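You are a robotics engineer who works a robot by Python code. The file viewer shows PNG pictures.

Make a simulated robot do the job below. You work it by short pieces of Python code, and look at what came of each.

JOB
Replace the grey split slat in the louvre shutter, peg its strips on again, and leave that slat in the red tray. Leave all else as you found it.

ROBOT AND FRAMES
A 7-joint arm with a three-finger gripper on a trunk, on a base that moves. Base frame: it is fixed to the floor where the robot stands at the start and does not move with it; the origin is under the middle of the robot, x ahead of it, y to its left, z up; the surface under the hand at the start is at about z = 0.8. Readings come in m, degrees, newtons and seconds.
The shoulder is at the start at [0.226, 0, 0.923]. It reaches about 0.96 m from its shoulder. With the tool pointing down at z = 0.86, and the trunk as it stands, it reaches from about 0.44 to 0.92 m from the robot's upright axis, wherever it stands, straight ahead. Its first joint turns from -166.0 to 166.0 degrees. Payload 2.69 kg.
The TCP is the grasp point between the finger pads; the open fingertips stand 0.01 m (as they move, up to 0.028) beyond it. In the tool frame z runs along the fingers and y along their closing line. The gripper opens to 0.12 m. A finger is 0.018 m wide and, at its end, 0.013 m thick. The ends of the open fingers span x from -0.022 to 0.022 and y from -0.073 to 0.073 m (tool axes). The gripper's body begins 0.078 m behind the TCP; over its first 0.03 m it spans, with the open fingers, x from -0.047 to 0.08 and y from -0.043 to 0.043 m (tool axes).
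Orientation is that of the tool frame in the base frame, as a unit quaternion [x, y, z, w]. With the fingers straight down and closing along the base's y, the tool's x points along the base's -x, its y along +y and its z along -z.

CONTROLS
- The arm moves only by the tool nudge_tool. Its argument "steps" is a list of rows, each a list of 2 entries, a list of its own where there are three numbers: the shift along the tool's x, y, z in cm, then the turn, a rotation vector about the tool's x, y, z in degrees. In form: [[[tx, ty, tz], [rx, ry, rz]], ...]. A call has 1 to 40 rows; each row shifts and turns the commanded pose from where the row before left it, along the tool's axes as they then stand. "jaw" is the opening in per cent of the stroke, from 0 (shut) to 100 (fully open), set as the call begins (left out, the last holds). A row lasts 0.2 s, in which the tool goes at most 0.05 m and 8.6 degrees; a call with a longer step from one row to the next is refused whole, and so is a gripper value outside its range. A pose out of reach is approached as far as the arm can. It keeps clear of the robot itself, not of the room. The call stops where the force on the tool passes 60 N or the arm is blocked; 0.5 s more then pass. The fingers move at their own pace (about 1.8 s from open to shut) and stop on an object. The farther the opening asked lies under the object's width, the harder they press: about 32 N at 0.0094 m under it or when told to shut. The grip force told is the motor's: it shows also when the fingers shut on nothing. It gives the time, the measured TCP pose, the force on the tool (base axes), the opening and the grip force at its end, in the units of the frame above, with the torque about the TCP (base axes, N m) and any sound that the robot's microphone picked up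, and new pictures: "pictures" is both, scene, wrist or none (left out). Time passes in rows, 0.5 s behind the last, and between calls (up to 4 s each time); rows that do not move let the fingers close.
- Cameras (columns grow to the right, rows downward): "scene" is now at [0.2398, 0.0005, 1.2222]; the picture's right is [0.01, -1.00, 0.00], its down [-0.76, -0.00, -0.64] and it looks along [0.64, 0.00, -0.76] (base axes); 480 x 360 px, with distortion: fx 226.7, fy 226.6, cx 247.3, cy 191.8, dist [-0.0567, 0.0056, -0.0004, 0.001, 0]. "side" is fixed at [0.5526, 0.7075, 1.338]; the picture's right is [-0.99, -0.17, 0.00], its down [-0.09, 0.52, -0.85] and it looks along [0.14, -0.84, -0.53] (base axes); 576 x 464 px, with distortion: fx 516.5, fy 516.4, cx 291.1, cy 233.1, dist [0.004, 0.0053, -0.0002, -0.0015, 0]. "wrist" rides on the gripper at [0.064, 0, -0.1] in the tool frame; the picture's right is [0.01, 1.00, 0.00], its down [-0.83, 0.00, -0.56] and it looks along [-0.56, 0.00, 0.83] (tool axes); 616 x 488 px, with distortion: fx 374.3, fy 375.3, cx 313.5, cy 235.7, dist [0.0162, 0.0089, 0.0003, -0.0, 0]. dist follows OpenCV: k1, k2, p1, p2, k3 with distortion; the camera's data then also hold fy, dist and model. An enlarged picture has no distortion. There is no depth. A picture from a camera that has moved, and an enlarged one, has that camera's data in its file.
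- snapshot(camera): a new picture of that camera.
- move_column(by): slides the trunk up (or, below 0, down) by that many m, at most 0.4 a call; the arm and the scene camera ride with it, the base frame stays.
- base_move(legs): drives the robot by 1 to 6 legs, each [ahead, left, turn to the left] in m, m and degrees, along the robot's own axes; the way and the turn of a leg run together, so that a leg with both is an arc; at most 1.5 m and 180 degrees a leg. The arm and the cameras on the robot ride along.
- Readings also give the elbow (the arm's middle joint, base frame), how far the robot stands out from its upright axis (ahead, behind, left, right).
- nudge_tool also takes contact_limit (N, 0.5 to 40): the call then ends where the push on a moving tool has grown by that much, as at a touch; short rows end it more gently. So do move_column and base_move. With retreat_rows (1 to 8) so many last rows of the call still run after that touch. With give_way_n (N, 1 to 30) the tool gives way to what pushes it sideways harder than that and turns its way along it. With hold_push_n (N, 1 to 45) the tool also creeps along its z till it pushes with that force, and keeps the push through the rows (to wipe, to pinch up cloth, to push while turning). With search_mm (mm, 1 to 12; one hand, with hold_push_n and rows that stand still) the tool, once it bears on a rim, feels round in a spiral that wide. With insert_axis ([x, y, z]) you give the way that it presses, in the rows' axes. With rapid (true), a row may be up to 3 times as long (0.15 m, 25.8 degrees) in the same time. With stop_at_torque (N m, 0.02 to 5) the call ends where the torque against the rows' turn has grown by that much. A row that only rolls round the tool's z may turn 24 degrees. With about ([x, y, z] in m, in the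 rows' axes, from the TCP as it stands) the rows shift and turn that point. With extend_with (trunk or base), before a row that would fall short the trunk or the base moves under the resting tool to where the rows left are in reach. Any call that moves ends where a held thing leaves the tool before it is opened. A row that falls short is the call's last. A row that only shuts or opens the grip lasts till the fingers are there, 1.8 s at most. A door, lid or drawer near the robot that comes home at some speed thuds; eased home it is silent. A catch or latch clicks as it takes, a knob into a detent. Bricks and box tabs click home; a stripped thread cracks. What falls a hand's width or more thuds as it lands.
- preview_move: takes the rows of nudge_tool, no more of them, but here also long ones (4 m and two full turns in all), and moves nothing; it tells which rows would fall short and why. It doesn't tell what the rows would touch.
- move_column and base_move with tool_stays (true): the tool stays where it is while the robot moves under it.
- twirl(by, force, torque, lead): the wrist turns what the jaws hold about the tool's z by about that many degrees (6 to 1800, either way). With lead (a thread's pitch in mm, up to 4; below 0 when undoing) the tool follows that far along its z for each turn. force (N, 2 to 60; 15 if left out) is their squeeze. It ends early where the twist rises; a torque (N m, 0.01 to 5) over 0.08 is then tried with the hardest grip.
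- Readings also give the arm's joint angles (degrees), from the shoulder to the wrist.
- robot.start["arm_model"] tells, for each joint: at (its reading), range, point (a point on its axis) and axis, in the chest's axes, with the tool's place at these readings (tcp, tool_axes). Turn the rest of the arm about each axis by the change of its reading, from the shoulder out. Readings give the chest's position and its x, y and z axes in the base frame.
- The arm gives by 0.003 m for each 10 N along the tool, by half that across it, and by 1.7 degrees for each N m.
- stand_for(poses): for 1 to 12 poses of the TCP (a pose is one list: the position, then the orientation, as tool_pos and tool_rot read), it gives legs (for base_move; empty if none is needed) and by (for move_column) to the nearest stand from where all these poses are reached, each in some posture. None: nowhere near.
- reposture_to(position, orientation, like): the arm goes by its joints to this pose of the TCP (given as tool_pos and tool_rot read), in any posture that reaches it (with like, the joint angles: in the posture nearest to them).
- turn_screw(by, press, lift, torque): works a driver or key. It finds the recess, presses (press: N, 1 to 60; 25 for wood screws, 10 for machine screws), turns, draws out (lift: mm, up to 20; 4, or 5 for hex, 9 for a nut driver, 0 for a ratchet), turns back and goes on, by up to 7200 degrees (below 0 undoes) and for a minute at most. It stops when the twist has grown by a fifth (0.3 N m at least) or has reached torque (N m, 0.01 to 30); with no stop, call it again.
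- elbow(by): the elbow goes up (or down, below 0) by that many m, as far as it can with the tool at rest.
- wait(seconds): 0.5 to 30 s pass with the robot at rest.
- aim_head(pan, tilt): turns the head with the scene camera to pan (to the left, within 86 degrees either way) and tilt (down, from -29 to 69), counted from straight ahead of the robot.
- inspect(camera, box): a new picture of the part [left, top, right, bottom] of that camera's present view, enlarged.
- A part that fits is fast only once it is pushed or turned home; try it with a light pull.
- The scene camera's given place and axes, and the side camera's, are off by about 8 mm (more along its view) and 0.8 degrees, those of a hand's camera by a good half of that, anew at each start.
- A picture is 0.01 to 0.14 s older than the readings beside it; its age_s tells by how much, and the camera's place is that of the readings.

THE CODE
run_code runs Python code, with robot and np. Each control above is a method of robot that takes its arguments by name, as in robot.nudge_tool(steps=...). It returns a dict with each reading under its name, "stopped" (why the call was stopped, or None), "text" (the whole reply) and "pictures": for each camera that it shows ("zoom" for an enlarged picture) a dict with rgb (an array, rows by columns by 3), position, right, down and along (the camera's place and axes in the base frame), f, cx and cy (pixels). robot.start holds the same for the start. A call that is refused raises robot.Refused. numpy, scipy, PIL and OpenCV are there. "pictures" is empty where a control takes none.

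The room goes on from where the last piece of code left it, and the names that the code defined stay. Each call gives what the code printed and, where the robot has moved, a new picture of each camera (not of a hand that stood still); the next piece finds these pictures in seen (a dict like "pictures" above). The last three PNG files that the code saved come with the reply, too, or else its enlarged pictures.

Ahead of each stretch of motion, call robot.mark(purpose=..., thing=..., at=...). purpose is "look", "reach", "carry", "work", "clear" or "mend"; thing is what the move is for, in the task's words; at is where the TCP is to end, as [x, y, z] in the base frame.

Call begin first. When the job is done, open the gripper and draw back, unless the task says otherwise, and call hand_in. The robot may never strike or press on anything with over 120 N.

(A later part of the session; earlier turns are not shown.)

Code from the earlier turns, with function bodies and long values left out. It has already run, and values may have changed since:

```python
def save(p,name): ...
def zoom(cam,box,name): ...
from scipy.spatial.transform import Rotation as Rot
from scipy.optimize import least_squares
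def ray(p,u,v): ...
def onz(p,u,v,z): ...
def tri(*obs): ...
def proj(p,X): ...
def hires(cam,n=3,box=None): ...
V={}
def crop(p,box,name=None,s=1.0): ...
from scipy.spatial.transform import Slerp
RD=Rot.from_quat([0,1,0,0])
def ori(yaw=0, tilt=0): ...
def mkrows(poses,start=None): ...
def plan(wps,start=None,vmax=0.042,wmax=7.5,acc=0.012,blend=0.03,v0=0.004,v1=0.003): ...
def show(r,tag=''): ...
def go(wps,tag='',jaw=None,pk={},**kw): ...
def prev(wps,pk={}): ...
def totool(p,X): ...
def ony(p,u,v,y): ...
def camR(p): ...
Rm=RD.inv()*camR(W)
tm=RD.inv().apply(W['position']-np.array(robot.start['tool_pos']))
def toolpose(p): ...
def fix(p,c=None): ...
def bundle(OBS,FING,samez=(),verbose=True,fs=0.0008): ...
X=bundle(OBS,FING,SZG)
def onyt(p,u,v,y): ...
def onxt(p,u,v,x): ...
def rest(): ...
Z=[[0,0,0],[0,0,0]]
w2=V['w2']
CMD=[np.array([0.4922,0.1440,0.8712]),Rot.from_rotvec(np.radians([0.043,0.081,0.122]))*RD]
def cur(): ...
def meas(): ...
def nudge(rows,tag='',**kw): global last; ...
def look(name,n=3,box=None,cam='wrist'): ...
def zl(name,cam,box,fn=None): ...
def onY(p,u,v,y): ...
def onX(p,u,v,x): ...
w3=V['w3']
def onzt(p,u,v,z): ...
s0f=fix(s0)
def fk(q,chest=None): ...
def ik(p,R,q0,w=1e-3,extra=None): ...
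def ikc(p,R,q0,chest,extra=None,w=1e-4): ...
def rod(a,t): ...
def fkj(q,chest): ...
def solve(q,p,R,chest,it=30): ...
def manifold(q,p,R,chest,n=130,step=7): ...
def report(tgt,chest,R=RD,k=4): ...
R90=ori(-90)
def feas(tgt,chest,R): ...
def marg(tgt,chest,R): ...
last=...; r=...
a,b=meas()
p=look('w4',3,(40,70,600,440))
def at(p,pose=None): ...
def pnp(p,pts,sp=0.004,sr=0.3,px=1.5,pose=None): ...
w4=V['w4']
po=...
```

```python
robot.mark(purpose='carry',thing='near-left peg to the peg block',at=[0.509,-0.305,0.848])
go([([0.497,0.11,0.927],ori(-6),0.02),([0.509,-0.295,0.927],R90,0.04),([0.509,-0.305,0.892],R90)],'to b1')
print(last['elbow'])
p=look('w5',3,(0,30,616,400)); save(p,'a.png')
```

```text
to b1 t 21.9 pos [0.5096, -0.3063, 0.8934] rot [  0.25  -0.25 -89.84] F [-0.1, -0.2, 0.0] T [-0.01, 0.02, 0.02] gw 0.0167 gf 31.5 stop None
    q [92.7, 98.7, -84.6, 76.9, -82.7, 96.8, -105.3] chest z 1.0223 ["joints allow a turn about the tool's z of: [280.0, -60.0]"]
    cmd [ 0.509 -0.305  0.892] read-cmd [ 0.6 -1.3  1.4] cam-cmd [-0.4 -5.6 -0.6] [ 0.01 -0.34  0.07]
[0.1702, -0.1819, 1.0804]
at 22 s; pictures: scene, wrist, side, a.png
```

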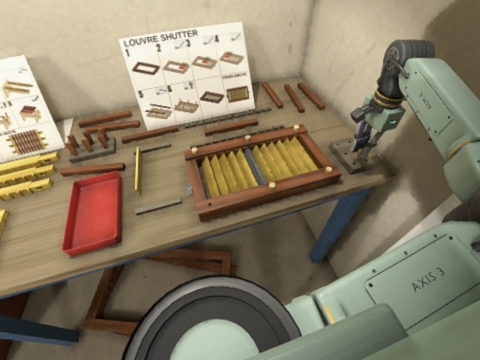

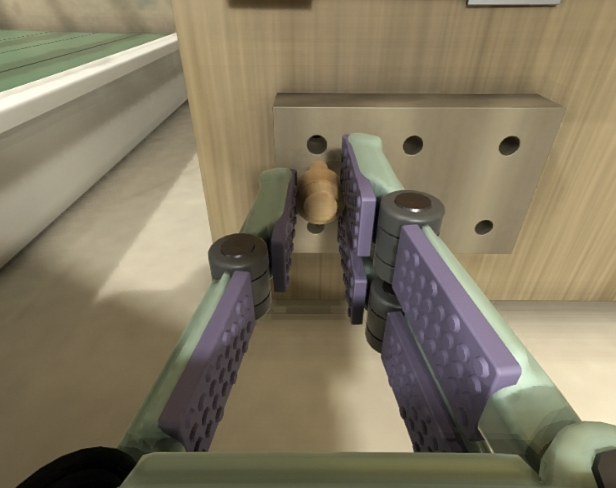

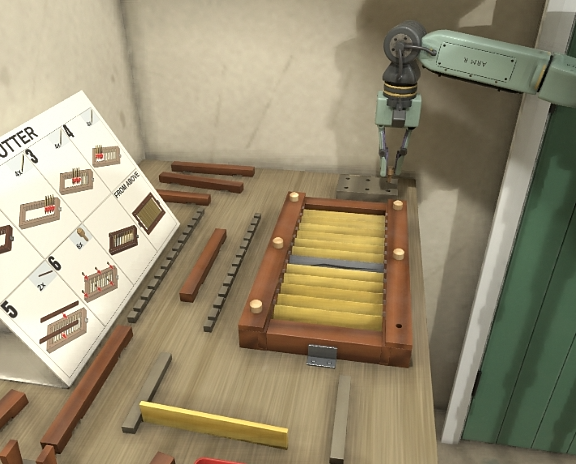

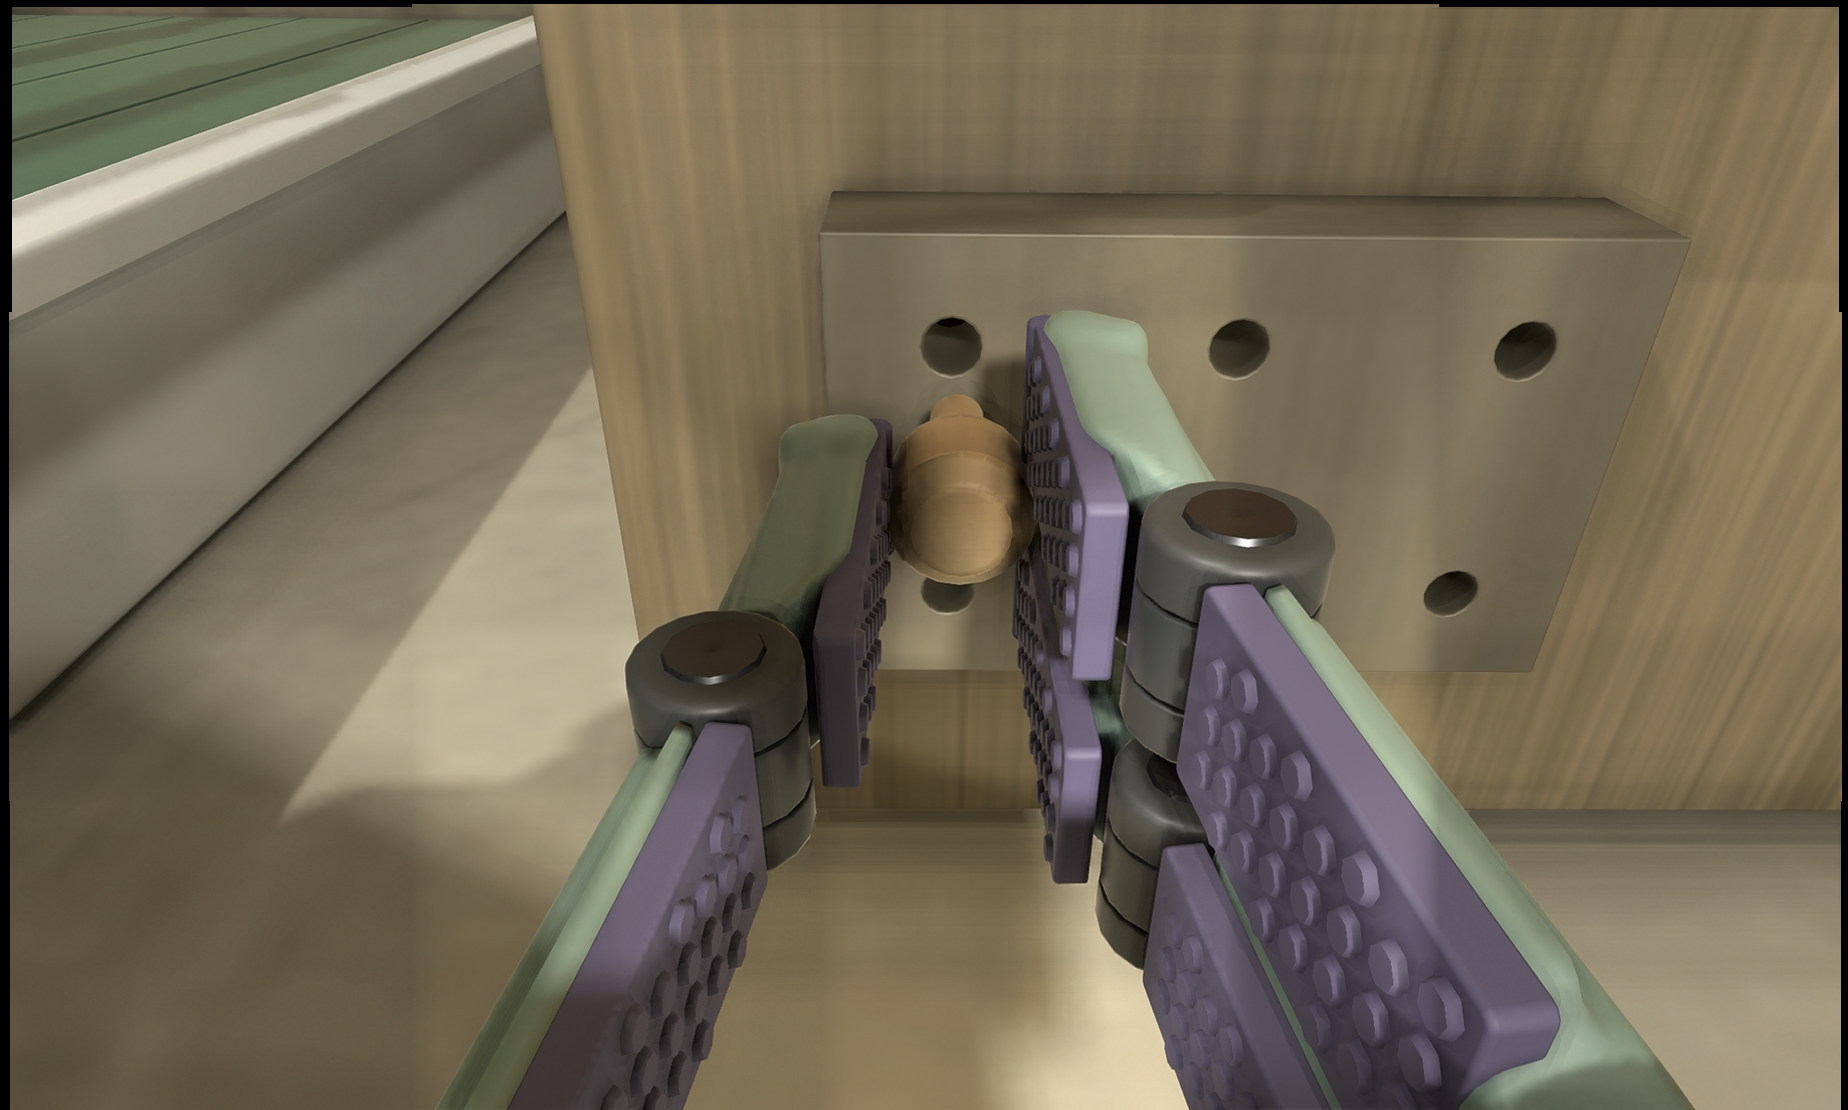

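```python
w5=V['w5'];f=at(w5)
a=onz(f,832,191,0.798);b=onz(f,1605,198,0.798);print(a,b)
print(onY(f,820,234,a[1]),onY(f,1690,240,b[1]),onX(f,1690,240,b[0]))
H=[(951,346),(1239,349),(1525,351),(947,592),(1450,593)]
for z in (0.815,0.8175,0.82): print(z,[onz(f,u,v,z)[:2] for u,v in H])
print('dia',onz(f,921,346,0.8175),onz(f,982,346,0.8175))
print('table edge',onz(f,1500,809,0.798))
for (u,v),(u2,v2) in zip(H,[(1442,206),(1337,198),(1232,190),(1444,160),(1240,145)]): print(tri((f,u,v),(s0f,u2,v2)))
```

```text
[ 0.4893 -0.2846  0.798 ] [ 0.6175 -0.2844  0.798 ]
[ 0.4894 -0.2846  0.8242] [ 0.6173 -0.2844  0.8234] [ 0.6175 -0.2845  0.8231]
0.815 [array([ 0.5089, -0.3047]), array([ 0.5558, -0.3047]), array([ 0.6027, -0.3046]), array([ 0.509 , -0.3519]), array([ 0.6027, -0.3514])]
0.8175 [array([ 0.5089, -0.3037]), array([ 0.5551, -0.3038]), array([ 0.6013, -0.3037]), array([ 0.5089, -0.3503]), array([ 0.6014, -0.3498])]
0.82 [array([ 0.5088, -0.3028]), array([ 0.5544, -0.3029]), array([ 0.5999, -0.3028]), array([ 0.5089, -0.3487]), array([ 0.6   , -0.3483])]
dia [ 0.5041 -0.3038  0.8175] [ 0.5138 -0.3037  0.8175]
table edge [ 0.6398 -0.4219  0.798 ]
(array([ 0.509 , -0.3031,  0.8193]), array([0.0001, 0.0001]))
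(array([ 0.5542, -0.303 ,  0.8193]), array([0.0004, 0.0004]))
(array([ 0.5995, -0.3027,  0.8195]), array([0.0006, 0.0006]))
(array([ 0.5087, -0.3499,  0.818 ]), array([0.0002, 0.0002]))
(array([ 0.5996, -0.3483,  0.819 ]), array([0.0009, 0.0009]))
at 22 s; pictures: none, as the robot has not moved
```

```python
print(onxt(w3,302,150,0.004),onxt(w3,307,183,0.009),onxt(w3,309,245,0.009),onxt(w3,309,459,-0.009))
for z in (0.822,): print(z,[onz(f,u,v,z)[:2] for u,v in H])
def line(p1,R=None,step=0.005):
    p0,R0=cur();R=R0 if R is None else R;n=max(1,int(np.ceil(np.linalg.norm(np.array(p1)-p0)/step)))
    sl=Slerp([0,1],Rot.concatenate([R0,R]))
    return [(p0+(np.array(p1)-p0)*t,sl(t)) for t in np.arange(1,n+1)/n]
def slow(wps,tag,lim,**kw):
    return go(wps,tag,pk=dict(vmax=0.005,acc=0.005,v0=0.005,v1=0.003,blend=0.004,wmax=2),contact_limit=lim,**kw)
slow([([0.5086,-0.3024,0.880],R90),([0.5086,-0.3024,0.8535],R90)],'into b1',6)
```

```text
[0.004  0.0003 0.0481] [0.009  0.0003 0.0296] [0.009  0.0002 0.0188] [-0.009   0.0006  0.0193]
0.822 [array([ 0.5088, -0.3021]), array([ 0.5538, -0.3022]), array([ 0.5988, -0.3021]), array([ 0.5088, -0.3474]), array([ 0.5989, -0.347 ])]
into b1 t 24.2 pos [0.5097, -0.3036, 0.8543] rot [  0.25  -0.25 -89.84] F [-0.1, 0.4, 0.1] T [0.01, 0.05, 0.0] gw 0.0167 gf 31.7 stop None
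    q [93.5, 95.8, -86.9, 79.4, -84.8, 93.8, -104.1] chest z 1.0223 ["joints allow a turn about the tool's z of: [280.0, -60.0]"]
    cmd [ 0.5086 -0.3024  0.8535] read-cmd [ 1.1 -1.2  0.8] cam-cmd [-0.1 -3.8 -2.3] [ 0.03 -0.5   0.12]
at 24 s; pictures: scene, wrist, side
```

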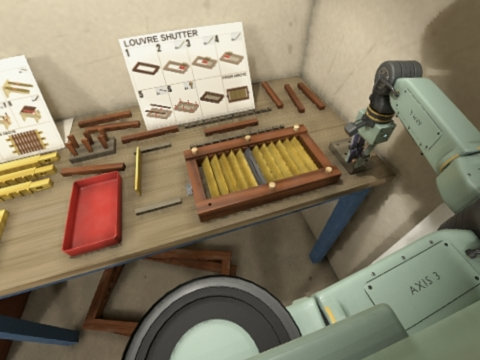

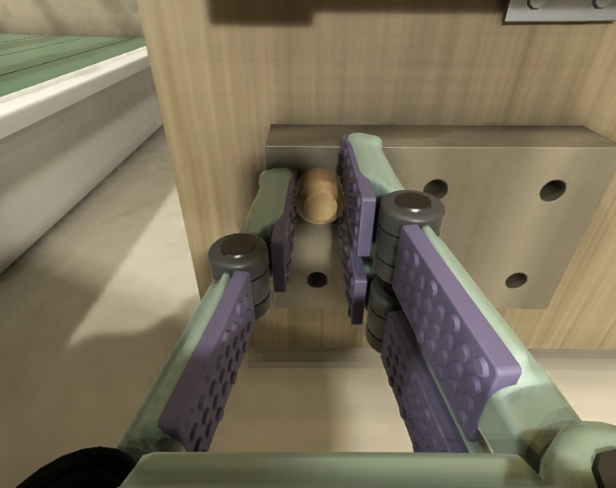

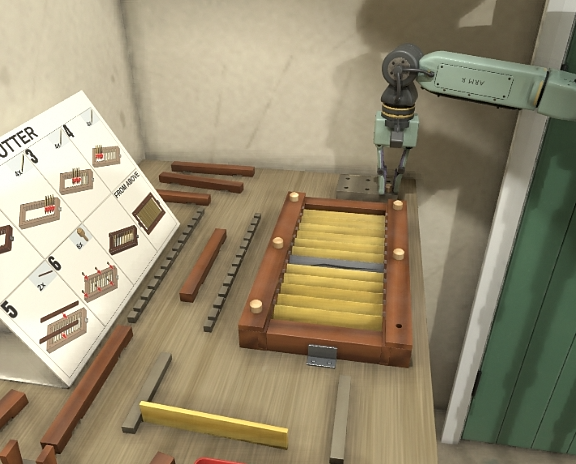

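```python
p=look('w6',3,(230,100,616,380)); save(p,'a.png')
zl('s6','side',[330,20,450,215],'b.png')
```

```text
at 24 s; pictures: a.png, b.png
```

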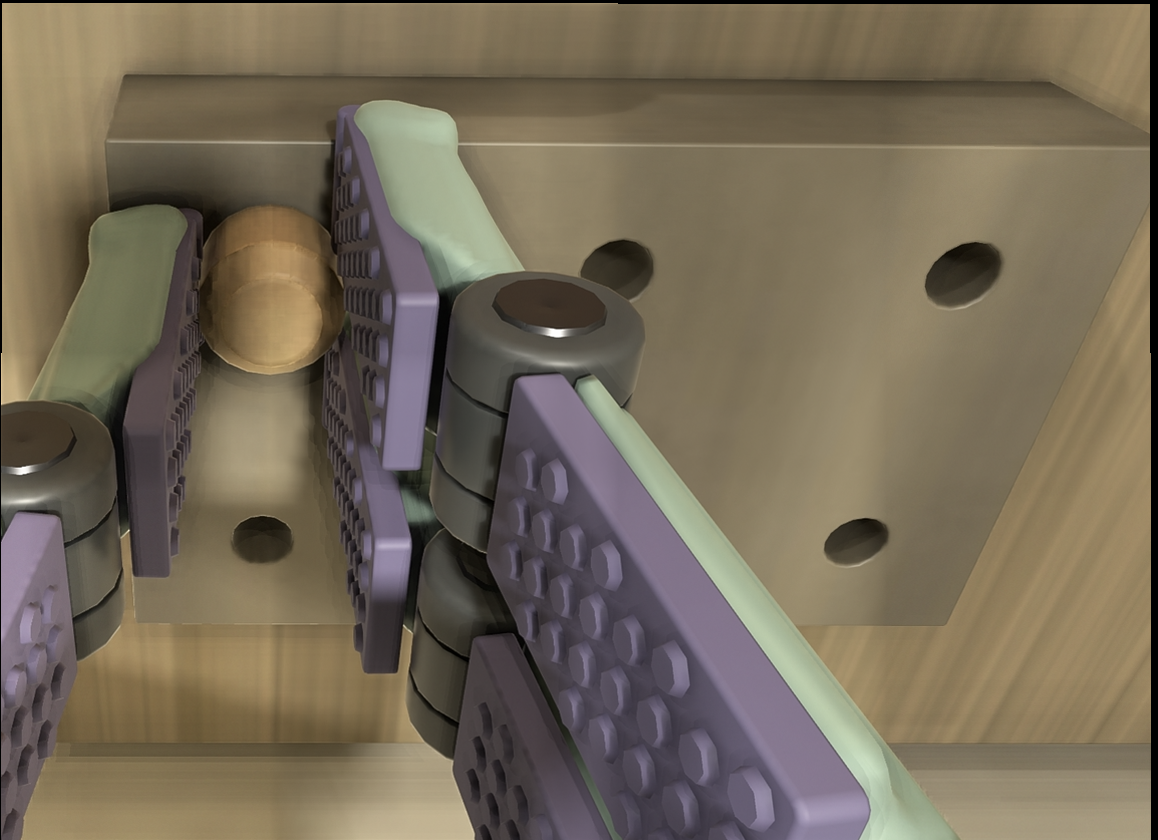

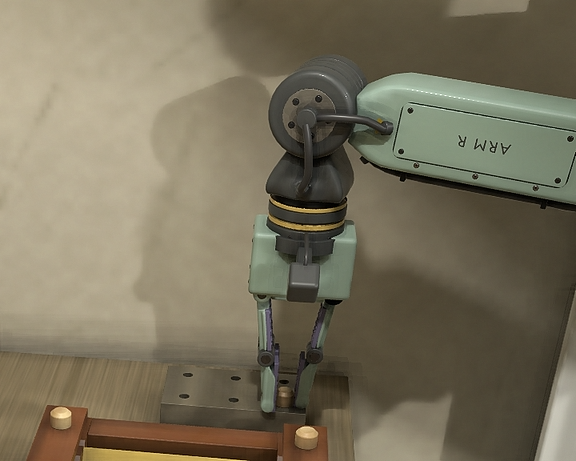

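```python
f6=at(V['w6'])
for a,b in [((1239,349),(617,270)),((1525,351),(963,275)),((947,592),(262,539)),((1450,593),(856,542)),((820,234),(106,141)),((1532,671),(946,625))]: print(tri((f,*a),(f6,*b)),onz(f6,*b,0.8225))
for n,uv in dict(nl=(1500,842),nm=(1495,504),nr=(1492,264),fl=(781,763),fm=(892,448),fr=(972,221)).items(): print(n,onz(s0f,*uv,0.8548))
def seq(pre,wps,tag,post=0,pk={},**kw):
    rows=[Z]*pre+mkrows(plan(wps,**pk))+[Z]*post
    return nudge(rows,tag,**kw)
def hop(p1,zup,R=R90):
    p0,R0=cur()
    return [([p0[0],p0[1],zup],R0,0.02),([p1[0],p1[1],zup],R,0.02),(list(p1),R)]
robot.mark(purpose='clear',thing='near-left peg, left in the block',at=[0.5086,-0.3024,0.905])
nudge([Z],'open',jaw=28)
robot.mark(purpose='reach',thing='near-middle peg',at=[0.4917,-0.0249,0.8715])
go(hop([0.4917,-0.0249,0.8715],0.912),'to nm',pk=dict(acc=0.009))
zl('g_nm','wrist',[230,110,410,250],'a.png')
```

```text
(array([ 0.5524, -0.3006,  0.8266]), array([0.0001, 0.0001])) [ 0.5538 -0.3027  0.8225]
(array([ 0.5956, -0.3004,  0.8273]), array([0.0003, 0.0003])) [ 0.5989 -0.303   0.8225]
(array([ 0.5087, -0.3441,  0.8272]), array([0., 0.])) [ 0.5088 -0.3481  0.8225]
(array([ 0.5953, -0.3433,  0.8281]), array([0.0003, 0.0003])) [ 0.5991 -0.3482  0.8225]
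(array([ 0.4901, -0.2827,  0.8315]), array([0., 0.])) [ 0.489  -0.286   0.8225]
(array([ 0.6148, -0.3602,  0.8277]), array([0.0004, 0.0004])) [ 0.6191 -0.3656  0.8225]
nl [0.4924 0.1435 0.8548]
nm [ 0.4926 -0.0242  0.8548]
nr [ 0.4926 -0.1895  0.8548]
fl [0.6958 0.1446 0.8548]
fm [ 0.6954 -0.0232  0.8548]
fr [ 0.6949 -0.1894  0.8548]
open t 25.2 pos [0.5098, -0.3036, 0.8542] rot [  0.25  -0.25 -89.84] F [0.5, 1.5, -0.2] T [0.01, 0.01, -0.02] gw 0.0337 gf 0.1 stop None
    q [93.5, 95.8, -86.9, 79.4, -84.8, 93.8, -104.2] chest z 1.0223 ['mean force: [0.2, 0.08, 0.0]', "joints allow a turn about the tool's z of: [280.0, -60.0]"]
    cmd [ 0.5086 -0.3024  0.8535] read-cmd [ 1.2 -1.2  0.7] cam-cmd [ 0.  -3.9 -2.4] [ 0.04 -0.5   0.12]
to nm t 28.5 pos [0.4916, -0.0244, 0.8713] rot [  0.25  -0.25 -89.84] F [-1.1, 0.1, 0.3] T [0.01, 0.01, 0.02] gw 0.0337 gf 0.0 stop None
    q [94.3, 100.7, -81.8, 124.0, -76.7, 90.5, -59.9] chest z 1.0223 ["joints allow a turn about the tool's z of: [100.0, -110.0]"]
    cmd [ 0.4917 -0.0249  0.8715] read-cmd [-0.1  0.5 -0.2] cam-cmd [-0.3 -3.9 -1.5] [-0.04 -0.27  0.03]
at 28 s; pictures: scene, wrist, side, a.png
```

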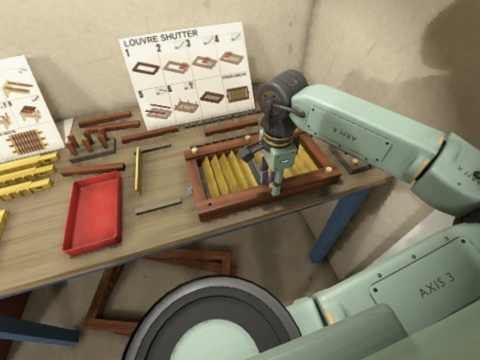

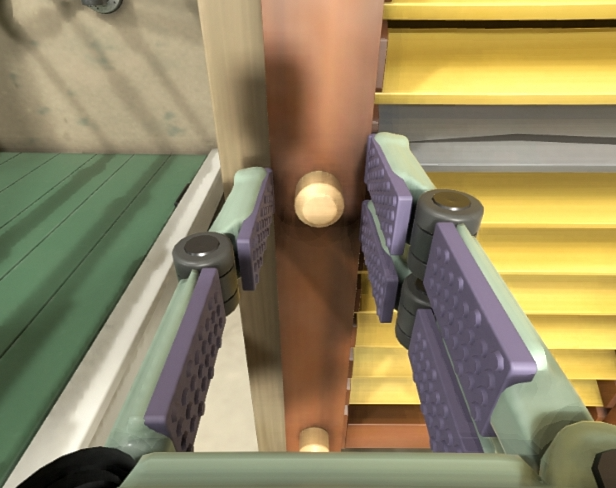

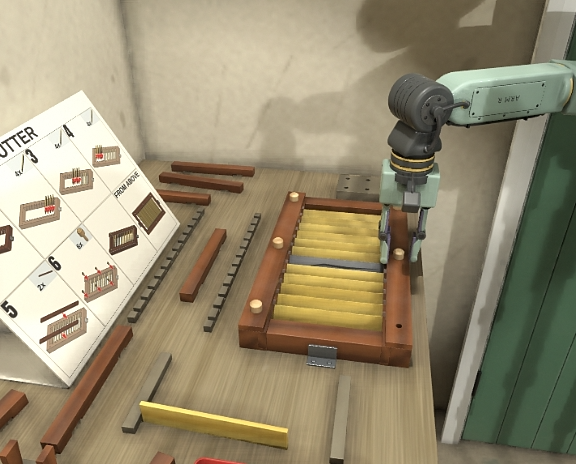

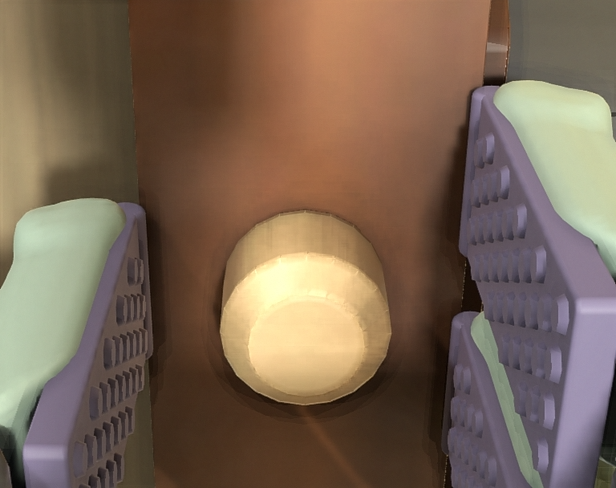

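```python
I0=(np.zeros(3),Rot.identity())
def ringfit(p,l,r_,t,b,rad=0.009):
    """horizontal ring in tool frame from its left/right/top/bottom extremes"""
    q=at(p,I0);a=np.linspace(0,2*np.pi,90)
    def res(x):
        uv=proj(q,np.c_[x[0]+rad*np.cos(a),x[1]+rad*np.sin(a),np.full(90,x[2])])
        return [uv[:,0].min()-l,uv[:,0].max()-r_,uv[:,1].min()-t,uv[:,1].max()-b]
    s=least_squares(res,[0,0,0.02],x_scale=1e-3);return s.x,np.round(s.fun,1)
print(ringfit(V['g_nm'],220,391,252,405))
print(ringfit(V['w2'],434,583,302,434))
q=at(V['g_nm'],I0)
print(onz(q,306,346,0.8715-0.8542),onz(at(w2,I0),509,381,0.8712-0.8542),onz(at(w3,I0),309,376,0.8712-0.8542))
```

```text
(array([-0.0007,  0.    ,  0.0183]), array([-0.8,  0.8,  0.8, -0.9]))
(array([-0.0006,  0.    ,  0.0202]), array([-0.2,  0.2,  0.2, -0.2]))
[-0.0019  0.0001  0.0173] [-0.0003  0.      0.017 ] [-0.0005  0.0003  0.017 ]
at 28 s; pictures: none, as the robot has not moved
```

```python
HB={'nl':(0.5087,-0.3025),'nm':(0.5088,-0.3478),'nr':(0.5538,-0.3478),'fr':(0.5989,-0.3478),'fm':(0.5538,-0.3026),'fl':(0.5989,-0.3027)}
def pull_carry(name,label,zh=0.880):
    p0,R0=cur();hx,hy=HB[name]
    robot.mark(purpose='work',thing=label+': pull it out',at=[p0[0],p0[1],0.895])
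    r=nudge([Z],'grip',jaw=0)
    if not 0.015<r['grip_width']<0.0195: print('BAD GRIP'); return
    robot.mark(purpose='carry',thing=label+' to the peg block',at=[hx,hy,0.8535])
    first=[(p0+[0,0,d],R0) for d in (0.002,0.005,0.009,0.015,0.023)]
    restp=plan([([p0[0],p0[1],0.927],R0,0.022),([hx,hy,0.927],R90,0.035),([hx,hy,zh],R90)],start=first[-1],v0=0.011,acc=0.009)
    r=nudge(mkrows(first+restp),'carry '+name)
    print(r['elbow'])
    zl('h_'+name,'wrist',[260,130,380,230],'a.png')
pull_carry('nm','near-middle peg')
```

```text
grip t 29.4 pos [0.4915, -0.0244, 0.8712] rot [  0.25  -0.25 -89.68] F [-1.2, -0.5, 0.4] T [-0.02, 0.04, 0.03] gw 0.0171 gf 31.8 stop None
    q [94.3, 100.7, -81.8, 124.0, -76.7, 90.5, -59.9] chest z 1.0223 ['mean force: [-0.11, 0.03, 0.25]', "joints allow a turn about the tool's z of: [100.0, -110.0]"]
    cmd [ 0.4917 -0.0249  0.8715] read-cmd [-0.2  0.5 -0.3] cam-cmd [-0.5 -3.8 -1.7] [-0.03 -0.23  0.1 ]
carry nm t 33.5 pos [0.5096, -0.3494, 0.8815] rot [  0.25  -0.25 -89.84] F [0.3, 0.6, 0.6] T [0.01, 0.03, 0.01] gw 0.0171 gf 31.6 stop None
    q [89.8, 97.3, -85.7, 67.0, -84.8, 96.5, -112.6] chest z 1.0223 ["joints allow a turn about the tool's z of: [280.0, -60.0]", 'heard: pop']
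    cmd [ 0.5088 -0.3478  0.88  ] read-cmd [ 0.8 -1.6  1.5] cam-cmd [-0.2 -4.3 -0.3] [ 0.02 -0.35  0.04]
[0.1924, -0.1808, 1.0728]
at 34 s; pictures: scene, wrist, side, a.png
```

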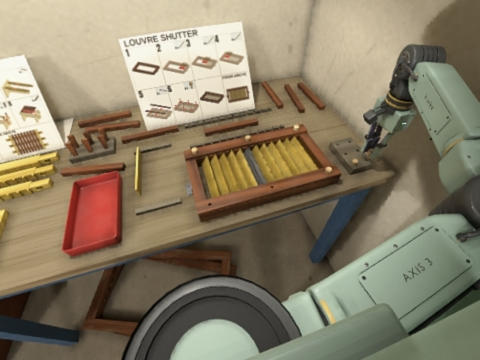

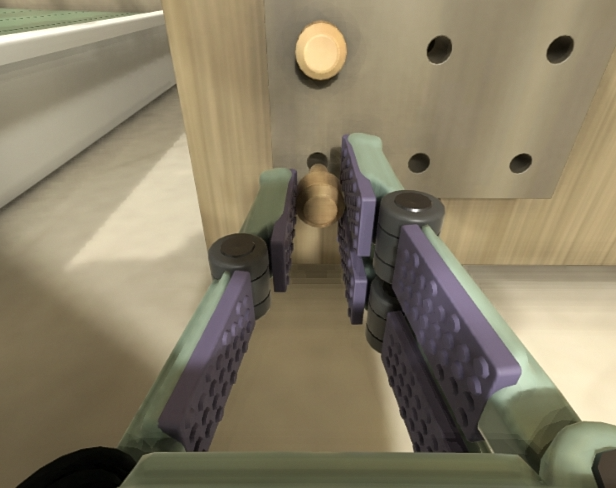

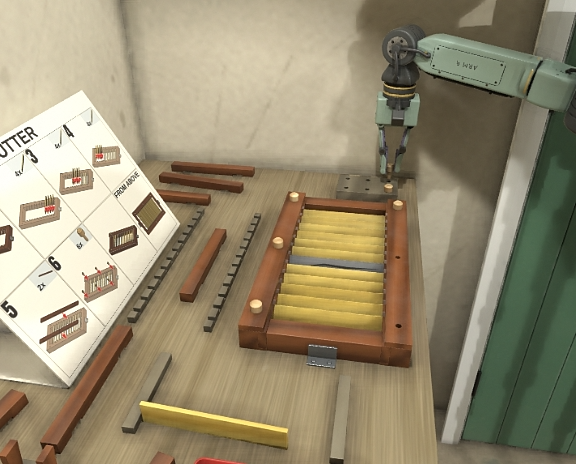

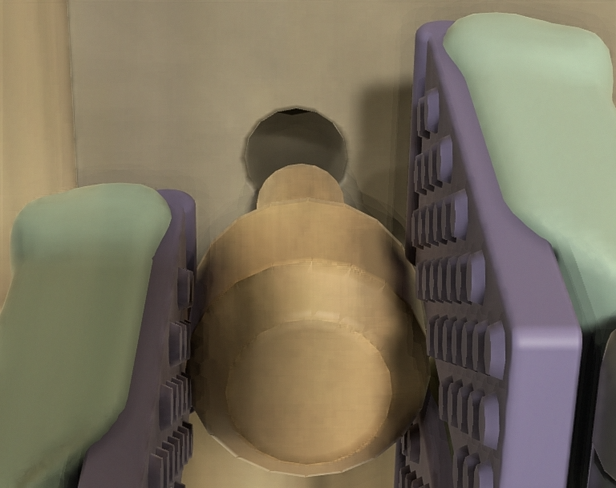

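```python
def offs(p,tip_uv,hole_uv,ztop,ztip=0.0481):
    q=at(p,I0);tp,R=p['cmd']
    t=onz(q,*tip_uv,ztip)-[0.004,0,0];h=onz(q,*hole_uv,tp[2]-ztop)
    d=R.apply(np.r_[(h-t)[:2],0]);print('tip',t,'hole',h,'shift',d);return d
def setin(name,d,z=0.8535):
    p0,R0=cur();t=p0+d
    r=slow([([t[0],t[1],p0[2]-0.005],R90),([t[0],t[1],z],R90)],'into '+name,6)
    BP[name]=cur()[0];return r
BP={'nl':np.array([0.5086,-0.3024,0.8535])}
d=offs(V['h_nm'],(301,165),(296,156),0.8225)
r=setin('nm',d)
```

```text
tip [-0.0014  0.0003  0.0481] hole [-0.0005  0.0001  0.0575] shift [-0.0002  0.0009  0.    ]
into nm t 35.2 pos [0.5087, -0.3479, 0.856] rot [  0.25  -0.25 -89.84] F [0.7, -0.7, 0.5] T [-0.01, -0.01, 0.04] gw 0.0171 gf 31.9 stop None
    q [90.3, 95.4, -87.0, 68.3, -86.0, 94.5, -112.0] chest z 1.0223 ["joints allow a turn about the tool's z of: [280.0, -60.0]"]
    cmd [ 0.5086 -0.3469  0.8535] read-cmd [ 0.1 -1.   2.5] cam-cmd [ 0.6 -4.1  0.3] [-0.01 -0.34  0.19]
at 35 s; pictures: scene, wrist, side
```

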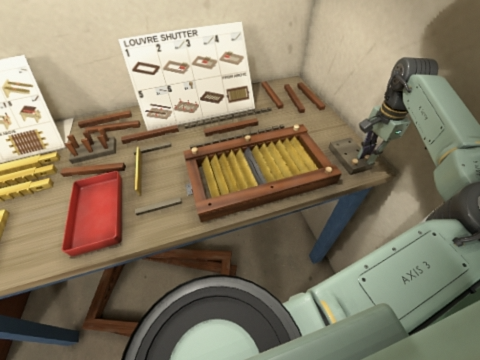

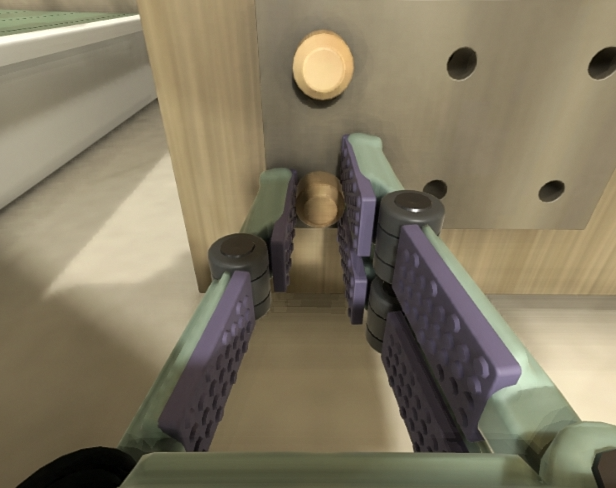

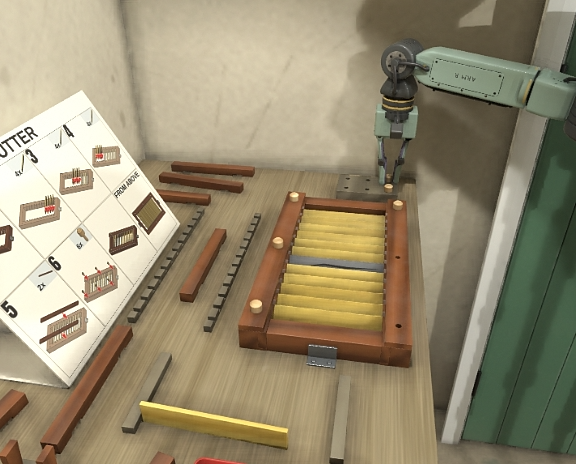

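```python
def to_peg(name,label,prevlabel,xy,z=0.8715,zup=0.912):
    p0,_=cur()
    robot.mark(purpose='clear',thing=prevlabel,at=[p0[0],p0[1],zup])
    nudge([Z],'open',jaw=28)
    robot.mark(purpose='reach',thing=label,at=[xy[0],xy[1],z])
    go(hop([xy[0],xy[1],z],zup),'to '+name,pk=dict(acc=0.009))
    zl('g_'+name,'wrist',[260,130,380,250],'a.png')
to_peg('nr','near-right peg','near-middle peg, left in the block',(0.4917,-0.1950))
```

```text
open t 36.0 pos [0.5087, -0.348, 0.8559] rot [  0.25  -0.25 -89.84] F [-0.6, -1.1, -0.2] T [0.01, 0.0, 0.01] gw 0.0337 gf 0.1 stop None
    q [90.3, 95.4, -87.0, 68.3, -86.0, 94.5, -112.0] chest z 1.0223 ['mean force: [0.38, -0.28, 0.32]', "joints allow a turn about the tool's z of: [280.0, -60.0]"]
    cmd [ 0.5086 -0.3469  0.8535] read-cmd [ 0.1 -1.1  2.4] cam-cmd [ 0.6 -4.2  0.2] [-0.01 -0.34  0.19]
to nr t 38.5 pos [0.4912, -0.1957, 0.8722] rot [  0.13  -0.25 -89.84] F [-0.1, 0.3, 0.0] T [-0.03, -0.02, 0.02] gw 0.0339 gf 0.0 stop None
    q [99.4, 97.5, -83.6, 102.2, -81.4, 94.4, -86.9] chest z 1.0223 ["joints allow a turn about the tool's z of: [210.0, -80.0]"]
    cmd [ 0.4917 -0.195   0.8715] read-cmd [-0.5 -0.7  0.7] cam-cmd [-0.4 -1.9 -0.8] [-0.04 -0.27  0.18]
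at 39 s; pictures: scene, wrist, side, a.png
```

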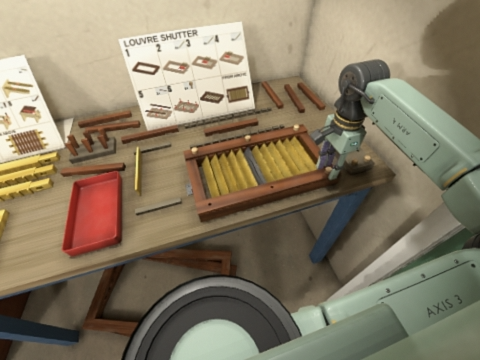

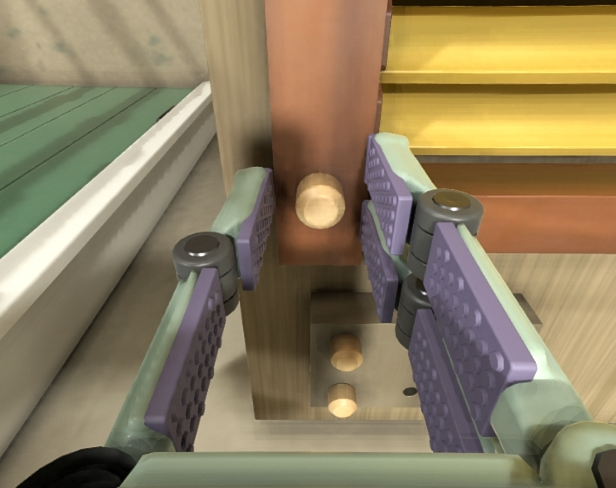

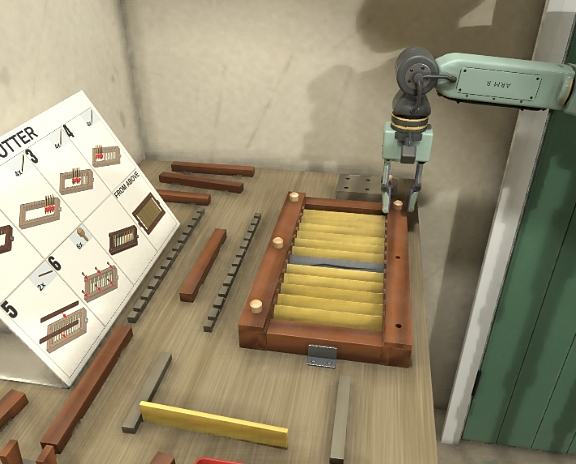

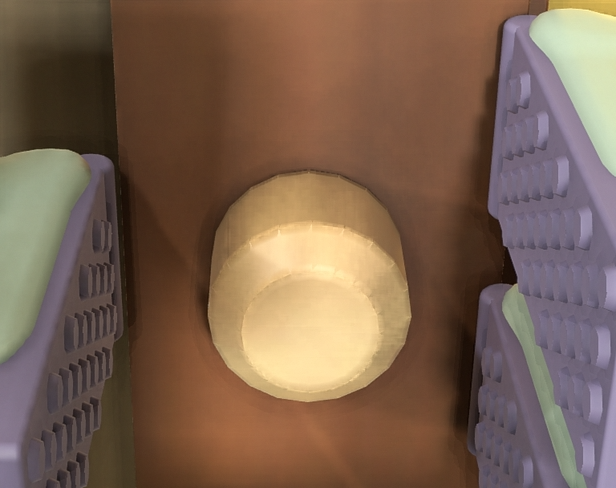

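```python
def pegpos(name,top,ring=None):
    p=V['g_'+name];q=at(p,I0);tp,R=p['cmd']
    t=onz(q,*top,tp[2]-0.8542);print('tool',t,'world',tp+R.apply(t))
    if ring: print(ringfit(p,*ring))
    return tp+R.apply(t)
PEG={'nl':X['p_nl'],'nm':pegpos('nm',(306,346))}
PEG['nr']=pegpos('nr',(312,331),(208,411,222,402))
p=look('w7',3,(190,0,616,440)); save(p,'a.png')
```

```text
tool [-0.0019  0.0001  0.0173] world [ 0.4918 -0.0268  0.8542]
tool [-0.0025  0.0007  0.0173] world [ 0.4924 -0.1975  0.8542]
(array([-0.0016,  0.0005,  0.0186]), array([-0.6,  0.6,  0.7, -0.8]))
at 39 s; pictures: a.png
```

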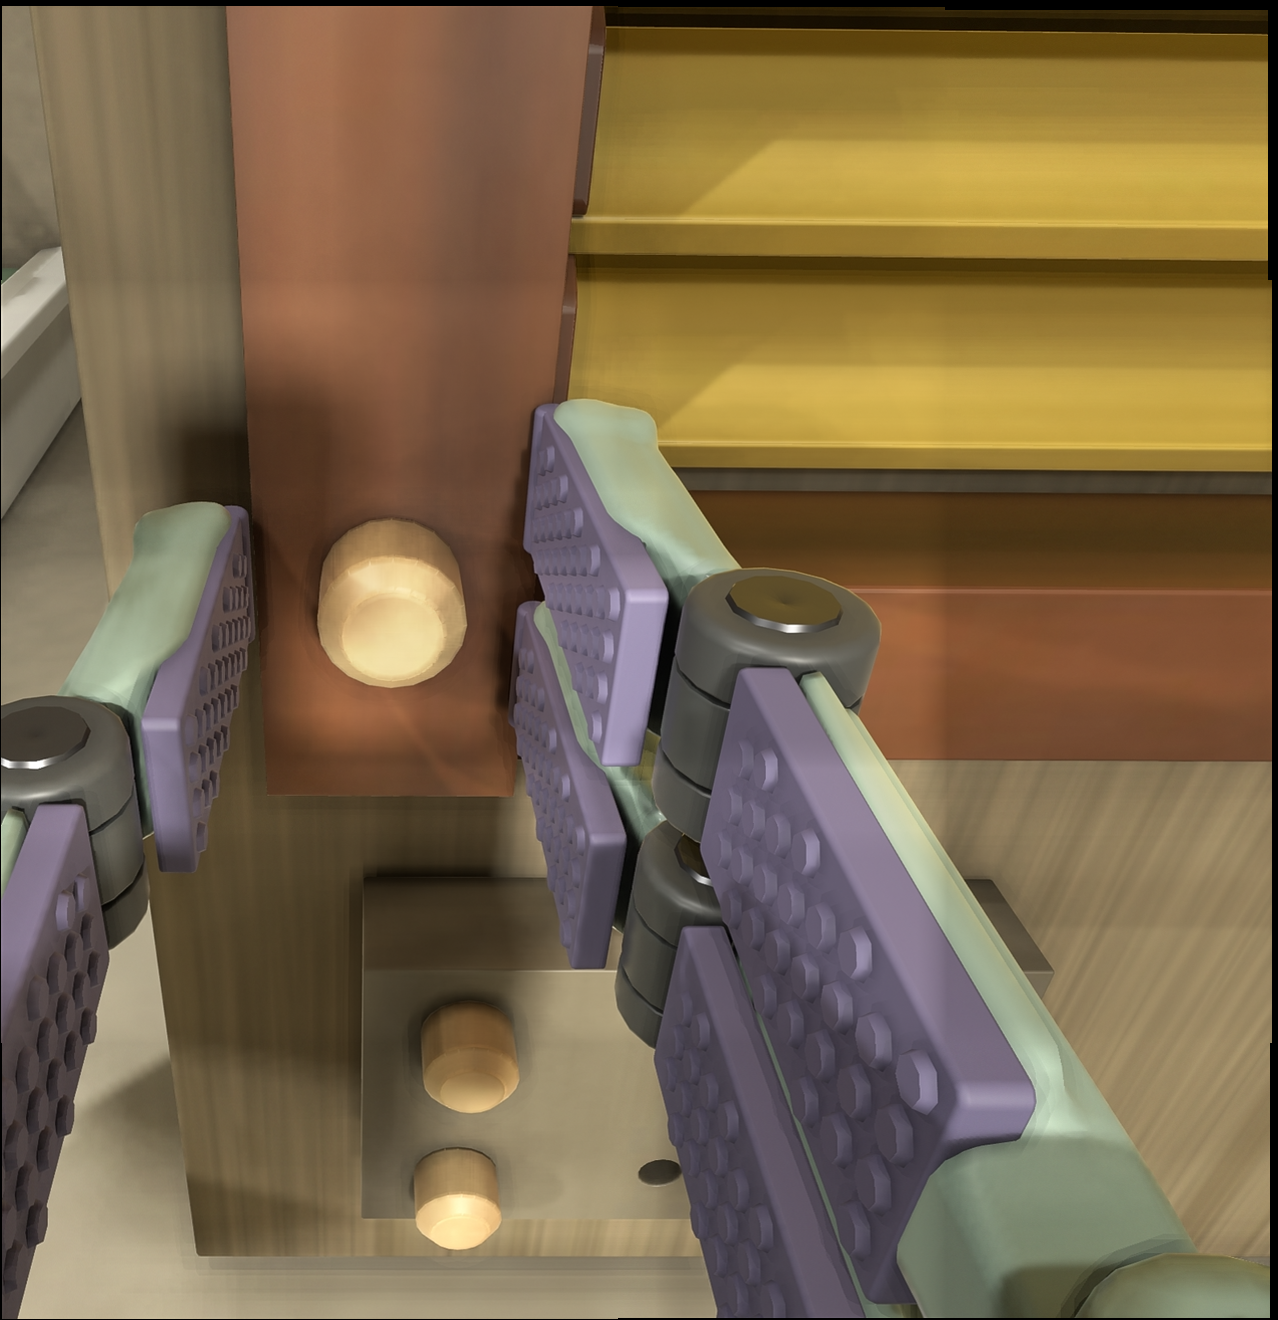

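```python
def pull_carry(name,label,shift=(0,0,0),zh=0.880):
    p0,R0=cur();p0=p0+np.array(shift);hx,hy=HB[name]
    robot.mark(purpose='work',thing=label+': pull it out',at=[p0[0],p0[1],0.895])
    rows=[Z] if np.linalg.norm(shift)<1e-4 else mkrows([(p0,R0)])+[Z]*3
    r=nudge(rows,'grip',jaw=0)
    if not 0.015<r['grip_width']<0.0195 or r['grasp_force']<25: print('BAD GRIP'); return
    robot.mark(purpose='carry',thing=label+' to the peg block',at=[hx,hy,0.8535])
    first=[(p0+[0,0,d],R0) for d in (0.002,0.005,0.009,0.015,0.023)]
    restp=plan([([p0[0],p0[1],0.927],R0,0.022),([hx,hy,0.927],R90,0.035),([hx,hy,zh],R90)],start=first[-1],v0=0.011,acc=0.009)
    r=nudge(mkrows(first+restp),'carry '+name)
    print(r['elbow'])
    zl('h_'+name,'wrist',[260,130,380,230],'a.png')
f7=at(V['w7']);print(onz(f7,267,794,0.8415),onz(f7,513,796,0.8415),onz(f7,228,10,0.8415),onz(f7,592,10,0.8415))
pull_carry('nr','near-right peg',(0.0002,-0.0017,0))
```

```text
[ 0.475  -0.2315  0.8415] [ 0.5108 -0.2316  0.8415] [ 0.475  -0.1346  0.8415] [ 0.5105 -0.1342  0.8415]
grip t 39.4 pos [0.4916, -0.1963, 0.8727] rot [  0.13  -0.25 -89.84] F [0.4, 0.0, -0.9] T [-0.01, 0.05, 0.01] gw 0.0171 gf 29.7 stop None
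    q [99.3, 97.5, -83.7, 101.9, -81.4, 94.4, -87.1] chest z 1.0223 ['mean force: [-0.84, -0.04, 0.41]', "joints allow a turn about the tool's z of: [210.0, -80.0]"]
    cmd [ 0.4919 -0.1967  0.8715] read-cmd [-0.3  0.4  1.2] cam-cmd [ 0.3 -1.1  0.7] [-0.01 -0.26  0.14]
carry nr t 42.7 pos [0.5555, -0.3489, 0.8806] rot [  0.    -0.25 -89.84] F [-0.3, 0.6, 0.2] T [-0.02, 0.0, 0.0] gw 0.0171 gf 31.8 stop None
    q [81.6, 97.6, -87.1, 57.3, -85.0, 96.3, -114.2] chest z 1.0223 ["joints allow a turn about the tool's z of: [290.0, -50.0]", 'heard: pop']
    cmd [ 0.5538 -0.3478  0.88  ] read-cmd [ 1.7 -1.1  0.6] cam-cmd [ 1.  -4.   0.1] [-0.06 -0.29  0.07]
[0.2401, -0.1718, 1.0721]
at 43 s; pictures: scene, wrist, side, a.png
```

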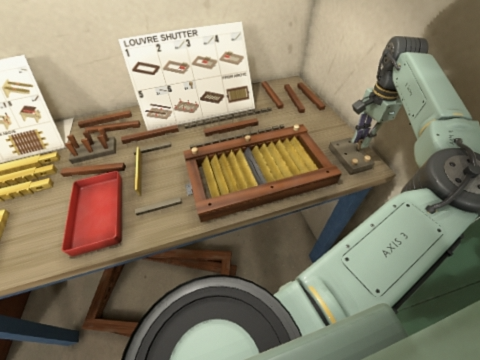

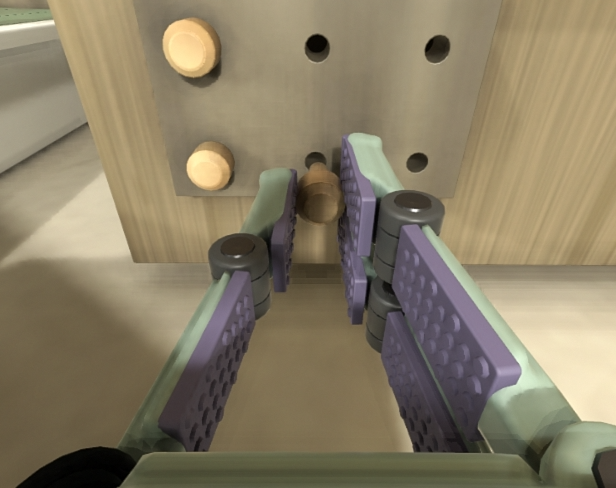

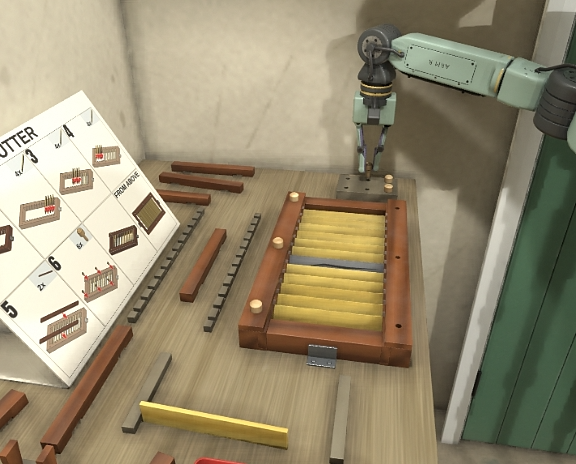

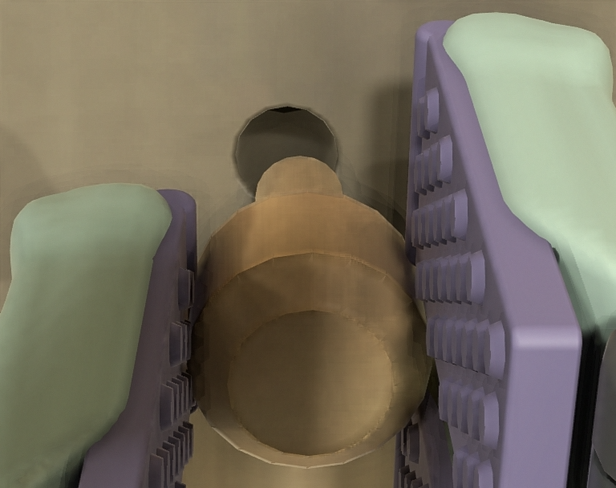

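```python
d=offs(V['h_nr'],(300,156),(286,153),0.8225)
r=setin('nr',d)
if not r['stopped']: to_peg('fr','far-right peg','near-right peg, left in the block',(0.6953,-0.1962))
```

```text
tip [-0.0006  0.0002  0.0481] hole [-0.0002 -0.0008  0.0575] shift [-0.001   0.0004 -0.    ]
into nr t 44.4 pos [0.5525, -0.3479, 0.8561] rot [  0.13  -0.25 -89.84] F [-0.5, -0.1, -0.3] T [-0.01, 0.01, 0.01] gw 0.0171 gf 31.7 stop None
    q [82.5, 95.7, -88.1, 59.2, -86.0, 94.3, -113.4] chest z 1.0223 ["joints allow a turn about the tool's z of: [280.0, -50.0]"]
    cmd [ 0.5528 -0.3474  0.8535] read-cmd [-0.3 -0.5  2.6] cam-cmd [-0.2 -2.8  1.2] [-0.13 -0.27  0.1 ]
open t 45.1 pos [0.5525, -0.3479, 0.856] rot [  0.13  -0.25 -89.84] F [0.9, 0.4, -0.8] T [0.01, 0.0, 0.0] gw 0.0333 gf 0.0 stop None
    q [82.5, 95.7, -88.1, 59.2, -86.0, 94.3, -113.4] chest z 1.0223 ['mean force: [0.21, -0.15, 0.0]', "joints allow a turn about the tool's z of: [280.0, -50.0]"]
    cmd [ 0.5528 -0.3474  0.8535] read-cmd [-0.3 -0.5  2.5] cam-cmd [-0.2 -2.8  1.2] [-0.12 -0.27  0.1 ]
to fr t 47.9 pos [0.6949, -0.1959, 0.8736] rot [  0.13  -0.38 -89.84] F [0.3, 0.6, 0.0] T [0.02, 0.02, 0.02] gw 0.0333 gf 0.1 stop None
    q [64.3, 97.7, -88.4, 59.1, -84.3, 95.1, -95.2] chest z 1.0224 ["joints allow a turn about the tool's z of: [270.0, -70.0]"]
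    cmd [ 0.6953 -0.1962  0.8715] read-cmd [-0.4  0.3  2.1] cam-cmd [ 0.4 -3.6  1.7] [-0.03 -0.22  0.08]
at 48 s; pictures: scene, wrist, side, a.png
```

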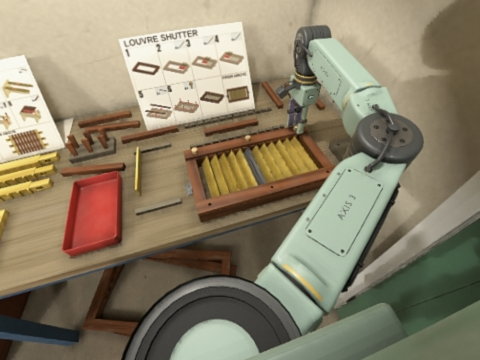

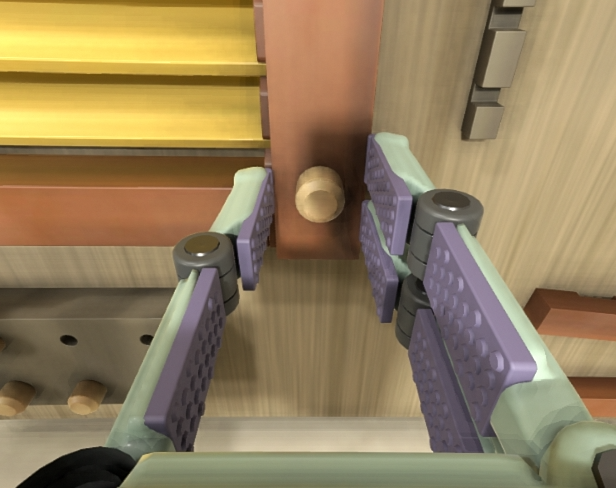

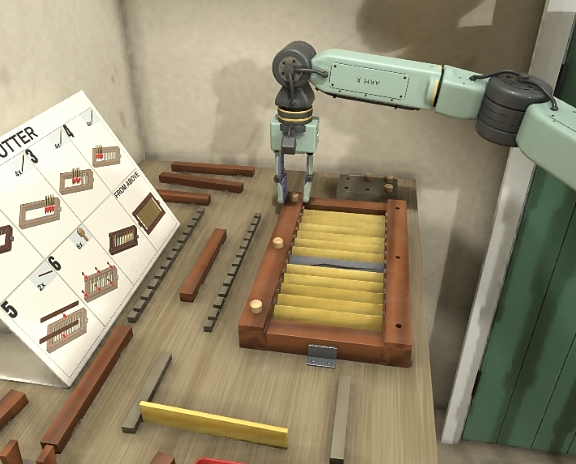

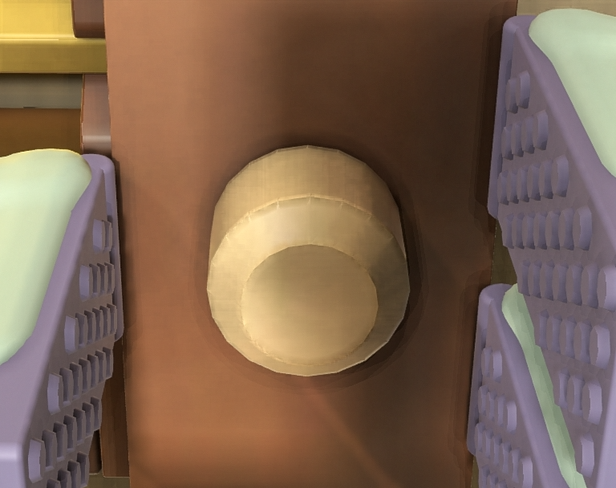

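```python
PEG['fr']=pegpos('fr',(309,305),(207,410,196,376))
look('w8',3,(150,0,450,300))
HB['fr']=(0.5980,-0.3474)
pull_carry('fr','far-right peg')
```

```text
tool [0.0001 0.0003 0.0173] world [ 0.6956 -0.1961  0.8542]
(array([-0.    ,  0.0004,  0.0205]), array([-0.2,  0.2,  0.2, -0.2]))
grip t 48.8 pos [0.695, -0.1959, 0.8735] rot [  0.13  -0.38 -89.84] F [0.6, 0.1, 0.4] T [0.0, -0.03, -0.04] gw 0.0174 gf 31.7 stop None
    q [64.3, 97.7, -88.3, 59.1, -84.3, 95.1, -95.1] chest z 1.0223 ['mean force: [0.4, -0.18, -0.25]', "joints allow a turn about the tool's z of: [270.0, -70.0]"]
    cmd [ 0.6953 -0.1962  0.8715] read-cmd [-0.3  0.3  2. ] cam-cmd [ 0.5 -3.6  1.6] [-0.03 -0.23  0.05]
carry fr t 52.1 pos [0.5976, -0.3473, 0.8828] rot [  0.13  -0.25 -89.76] F [0.5, -0.2, -0.3] T [0.0, -0.03, -0.04] gw 0.0174 gf 31.6 stop None
    q [72.5, 98.0, -88.7, 45.1, -85.2, 96.3, -117.4] chest z 1.0224 ["joints allow a turn about the tool's z of: [290.0, -50.0]", 'heard: pop']
    cmd [ 0.598  -0.3474  0.88  ] read-cmd [-0.4  0.1  2.8] cam-cmd [-0.3 -3.7  0.6] [-0.06 -0.33  0.  ]
[0.2956, -0.1523, 1.0759]
at 52 s; pictures: scene, wrist, side, a.png
```

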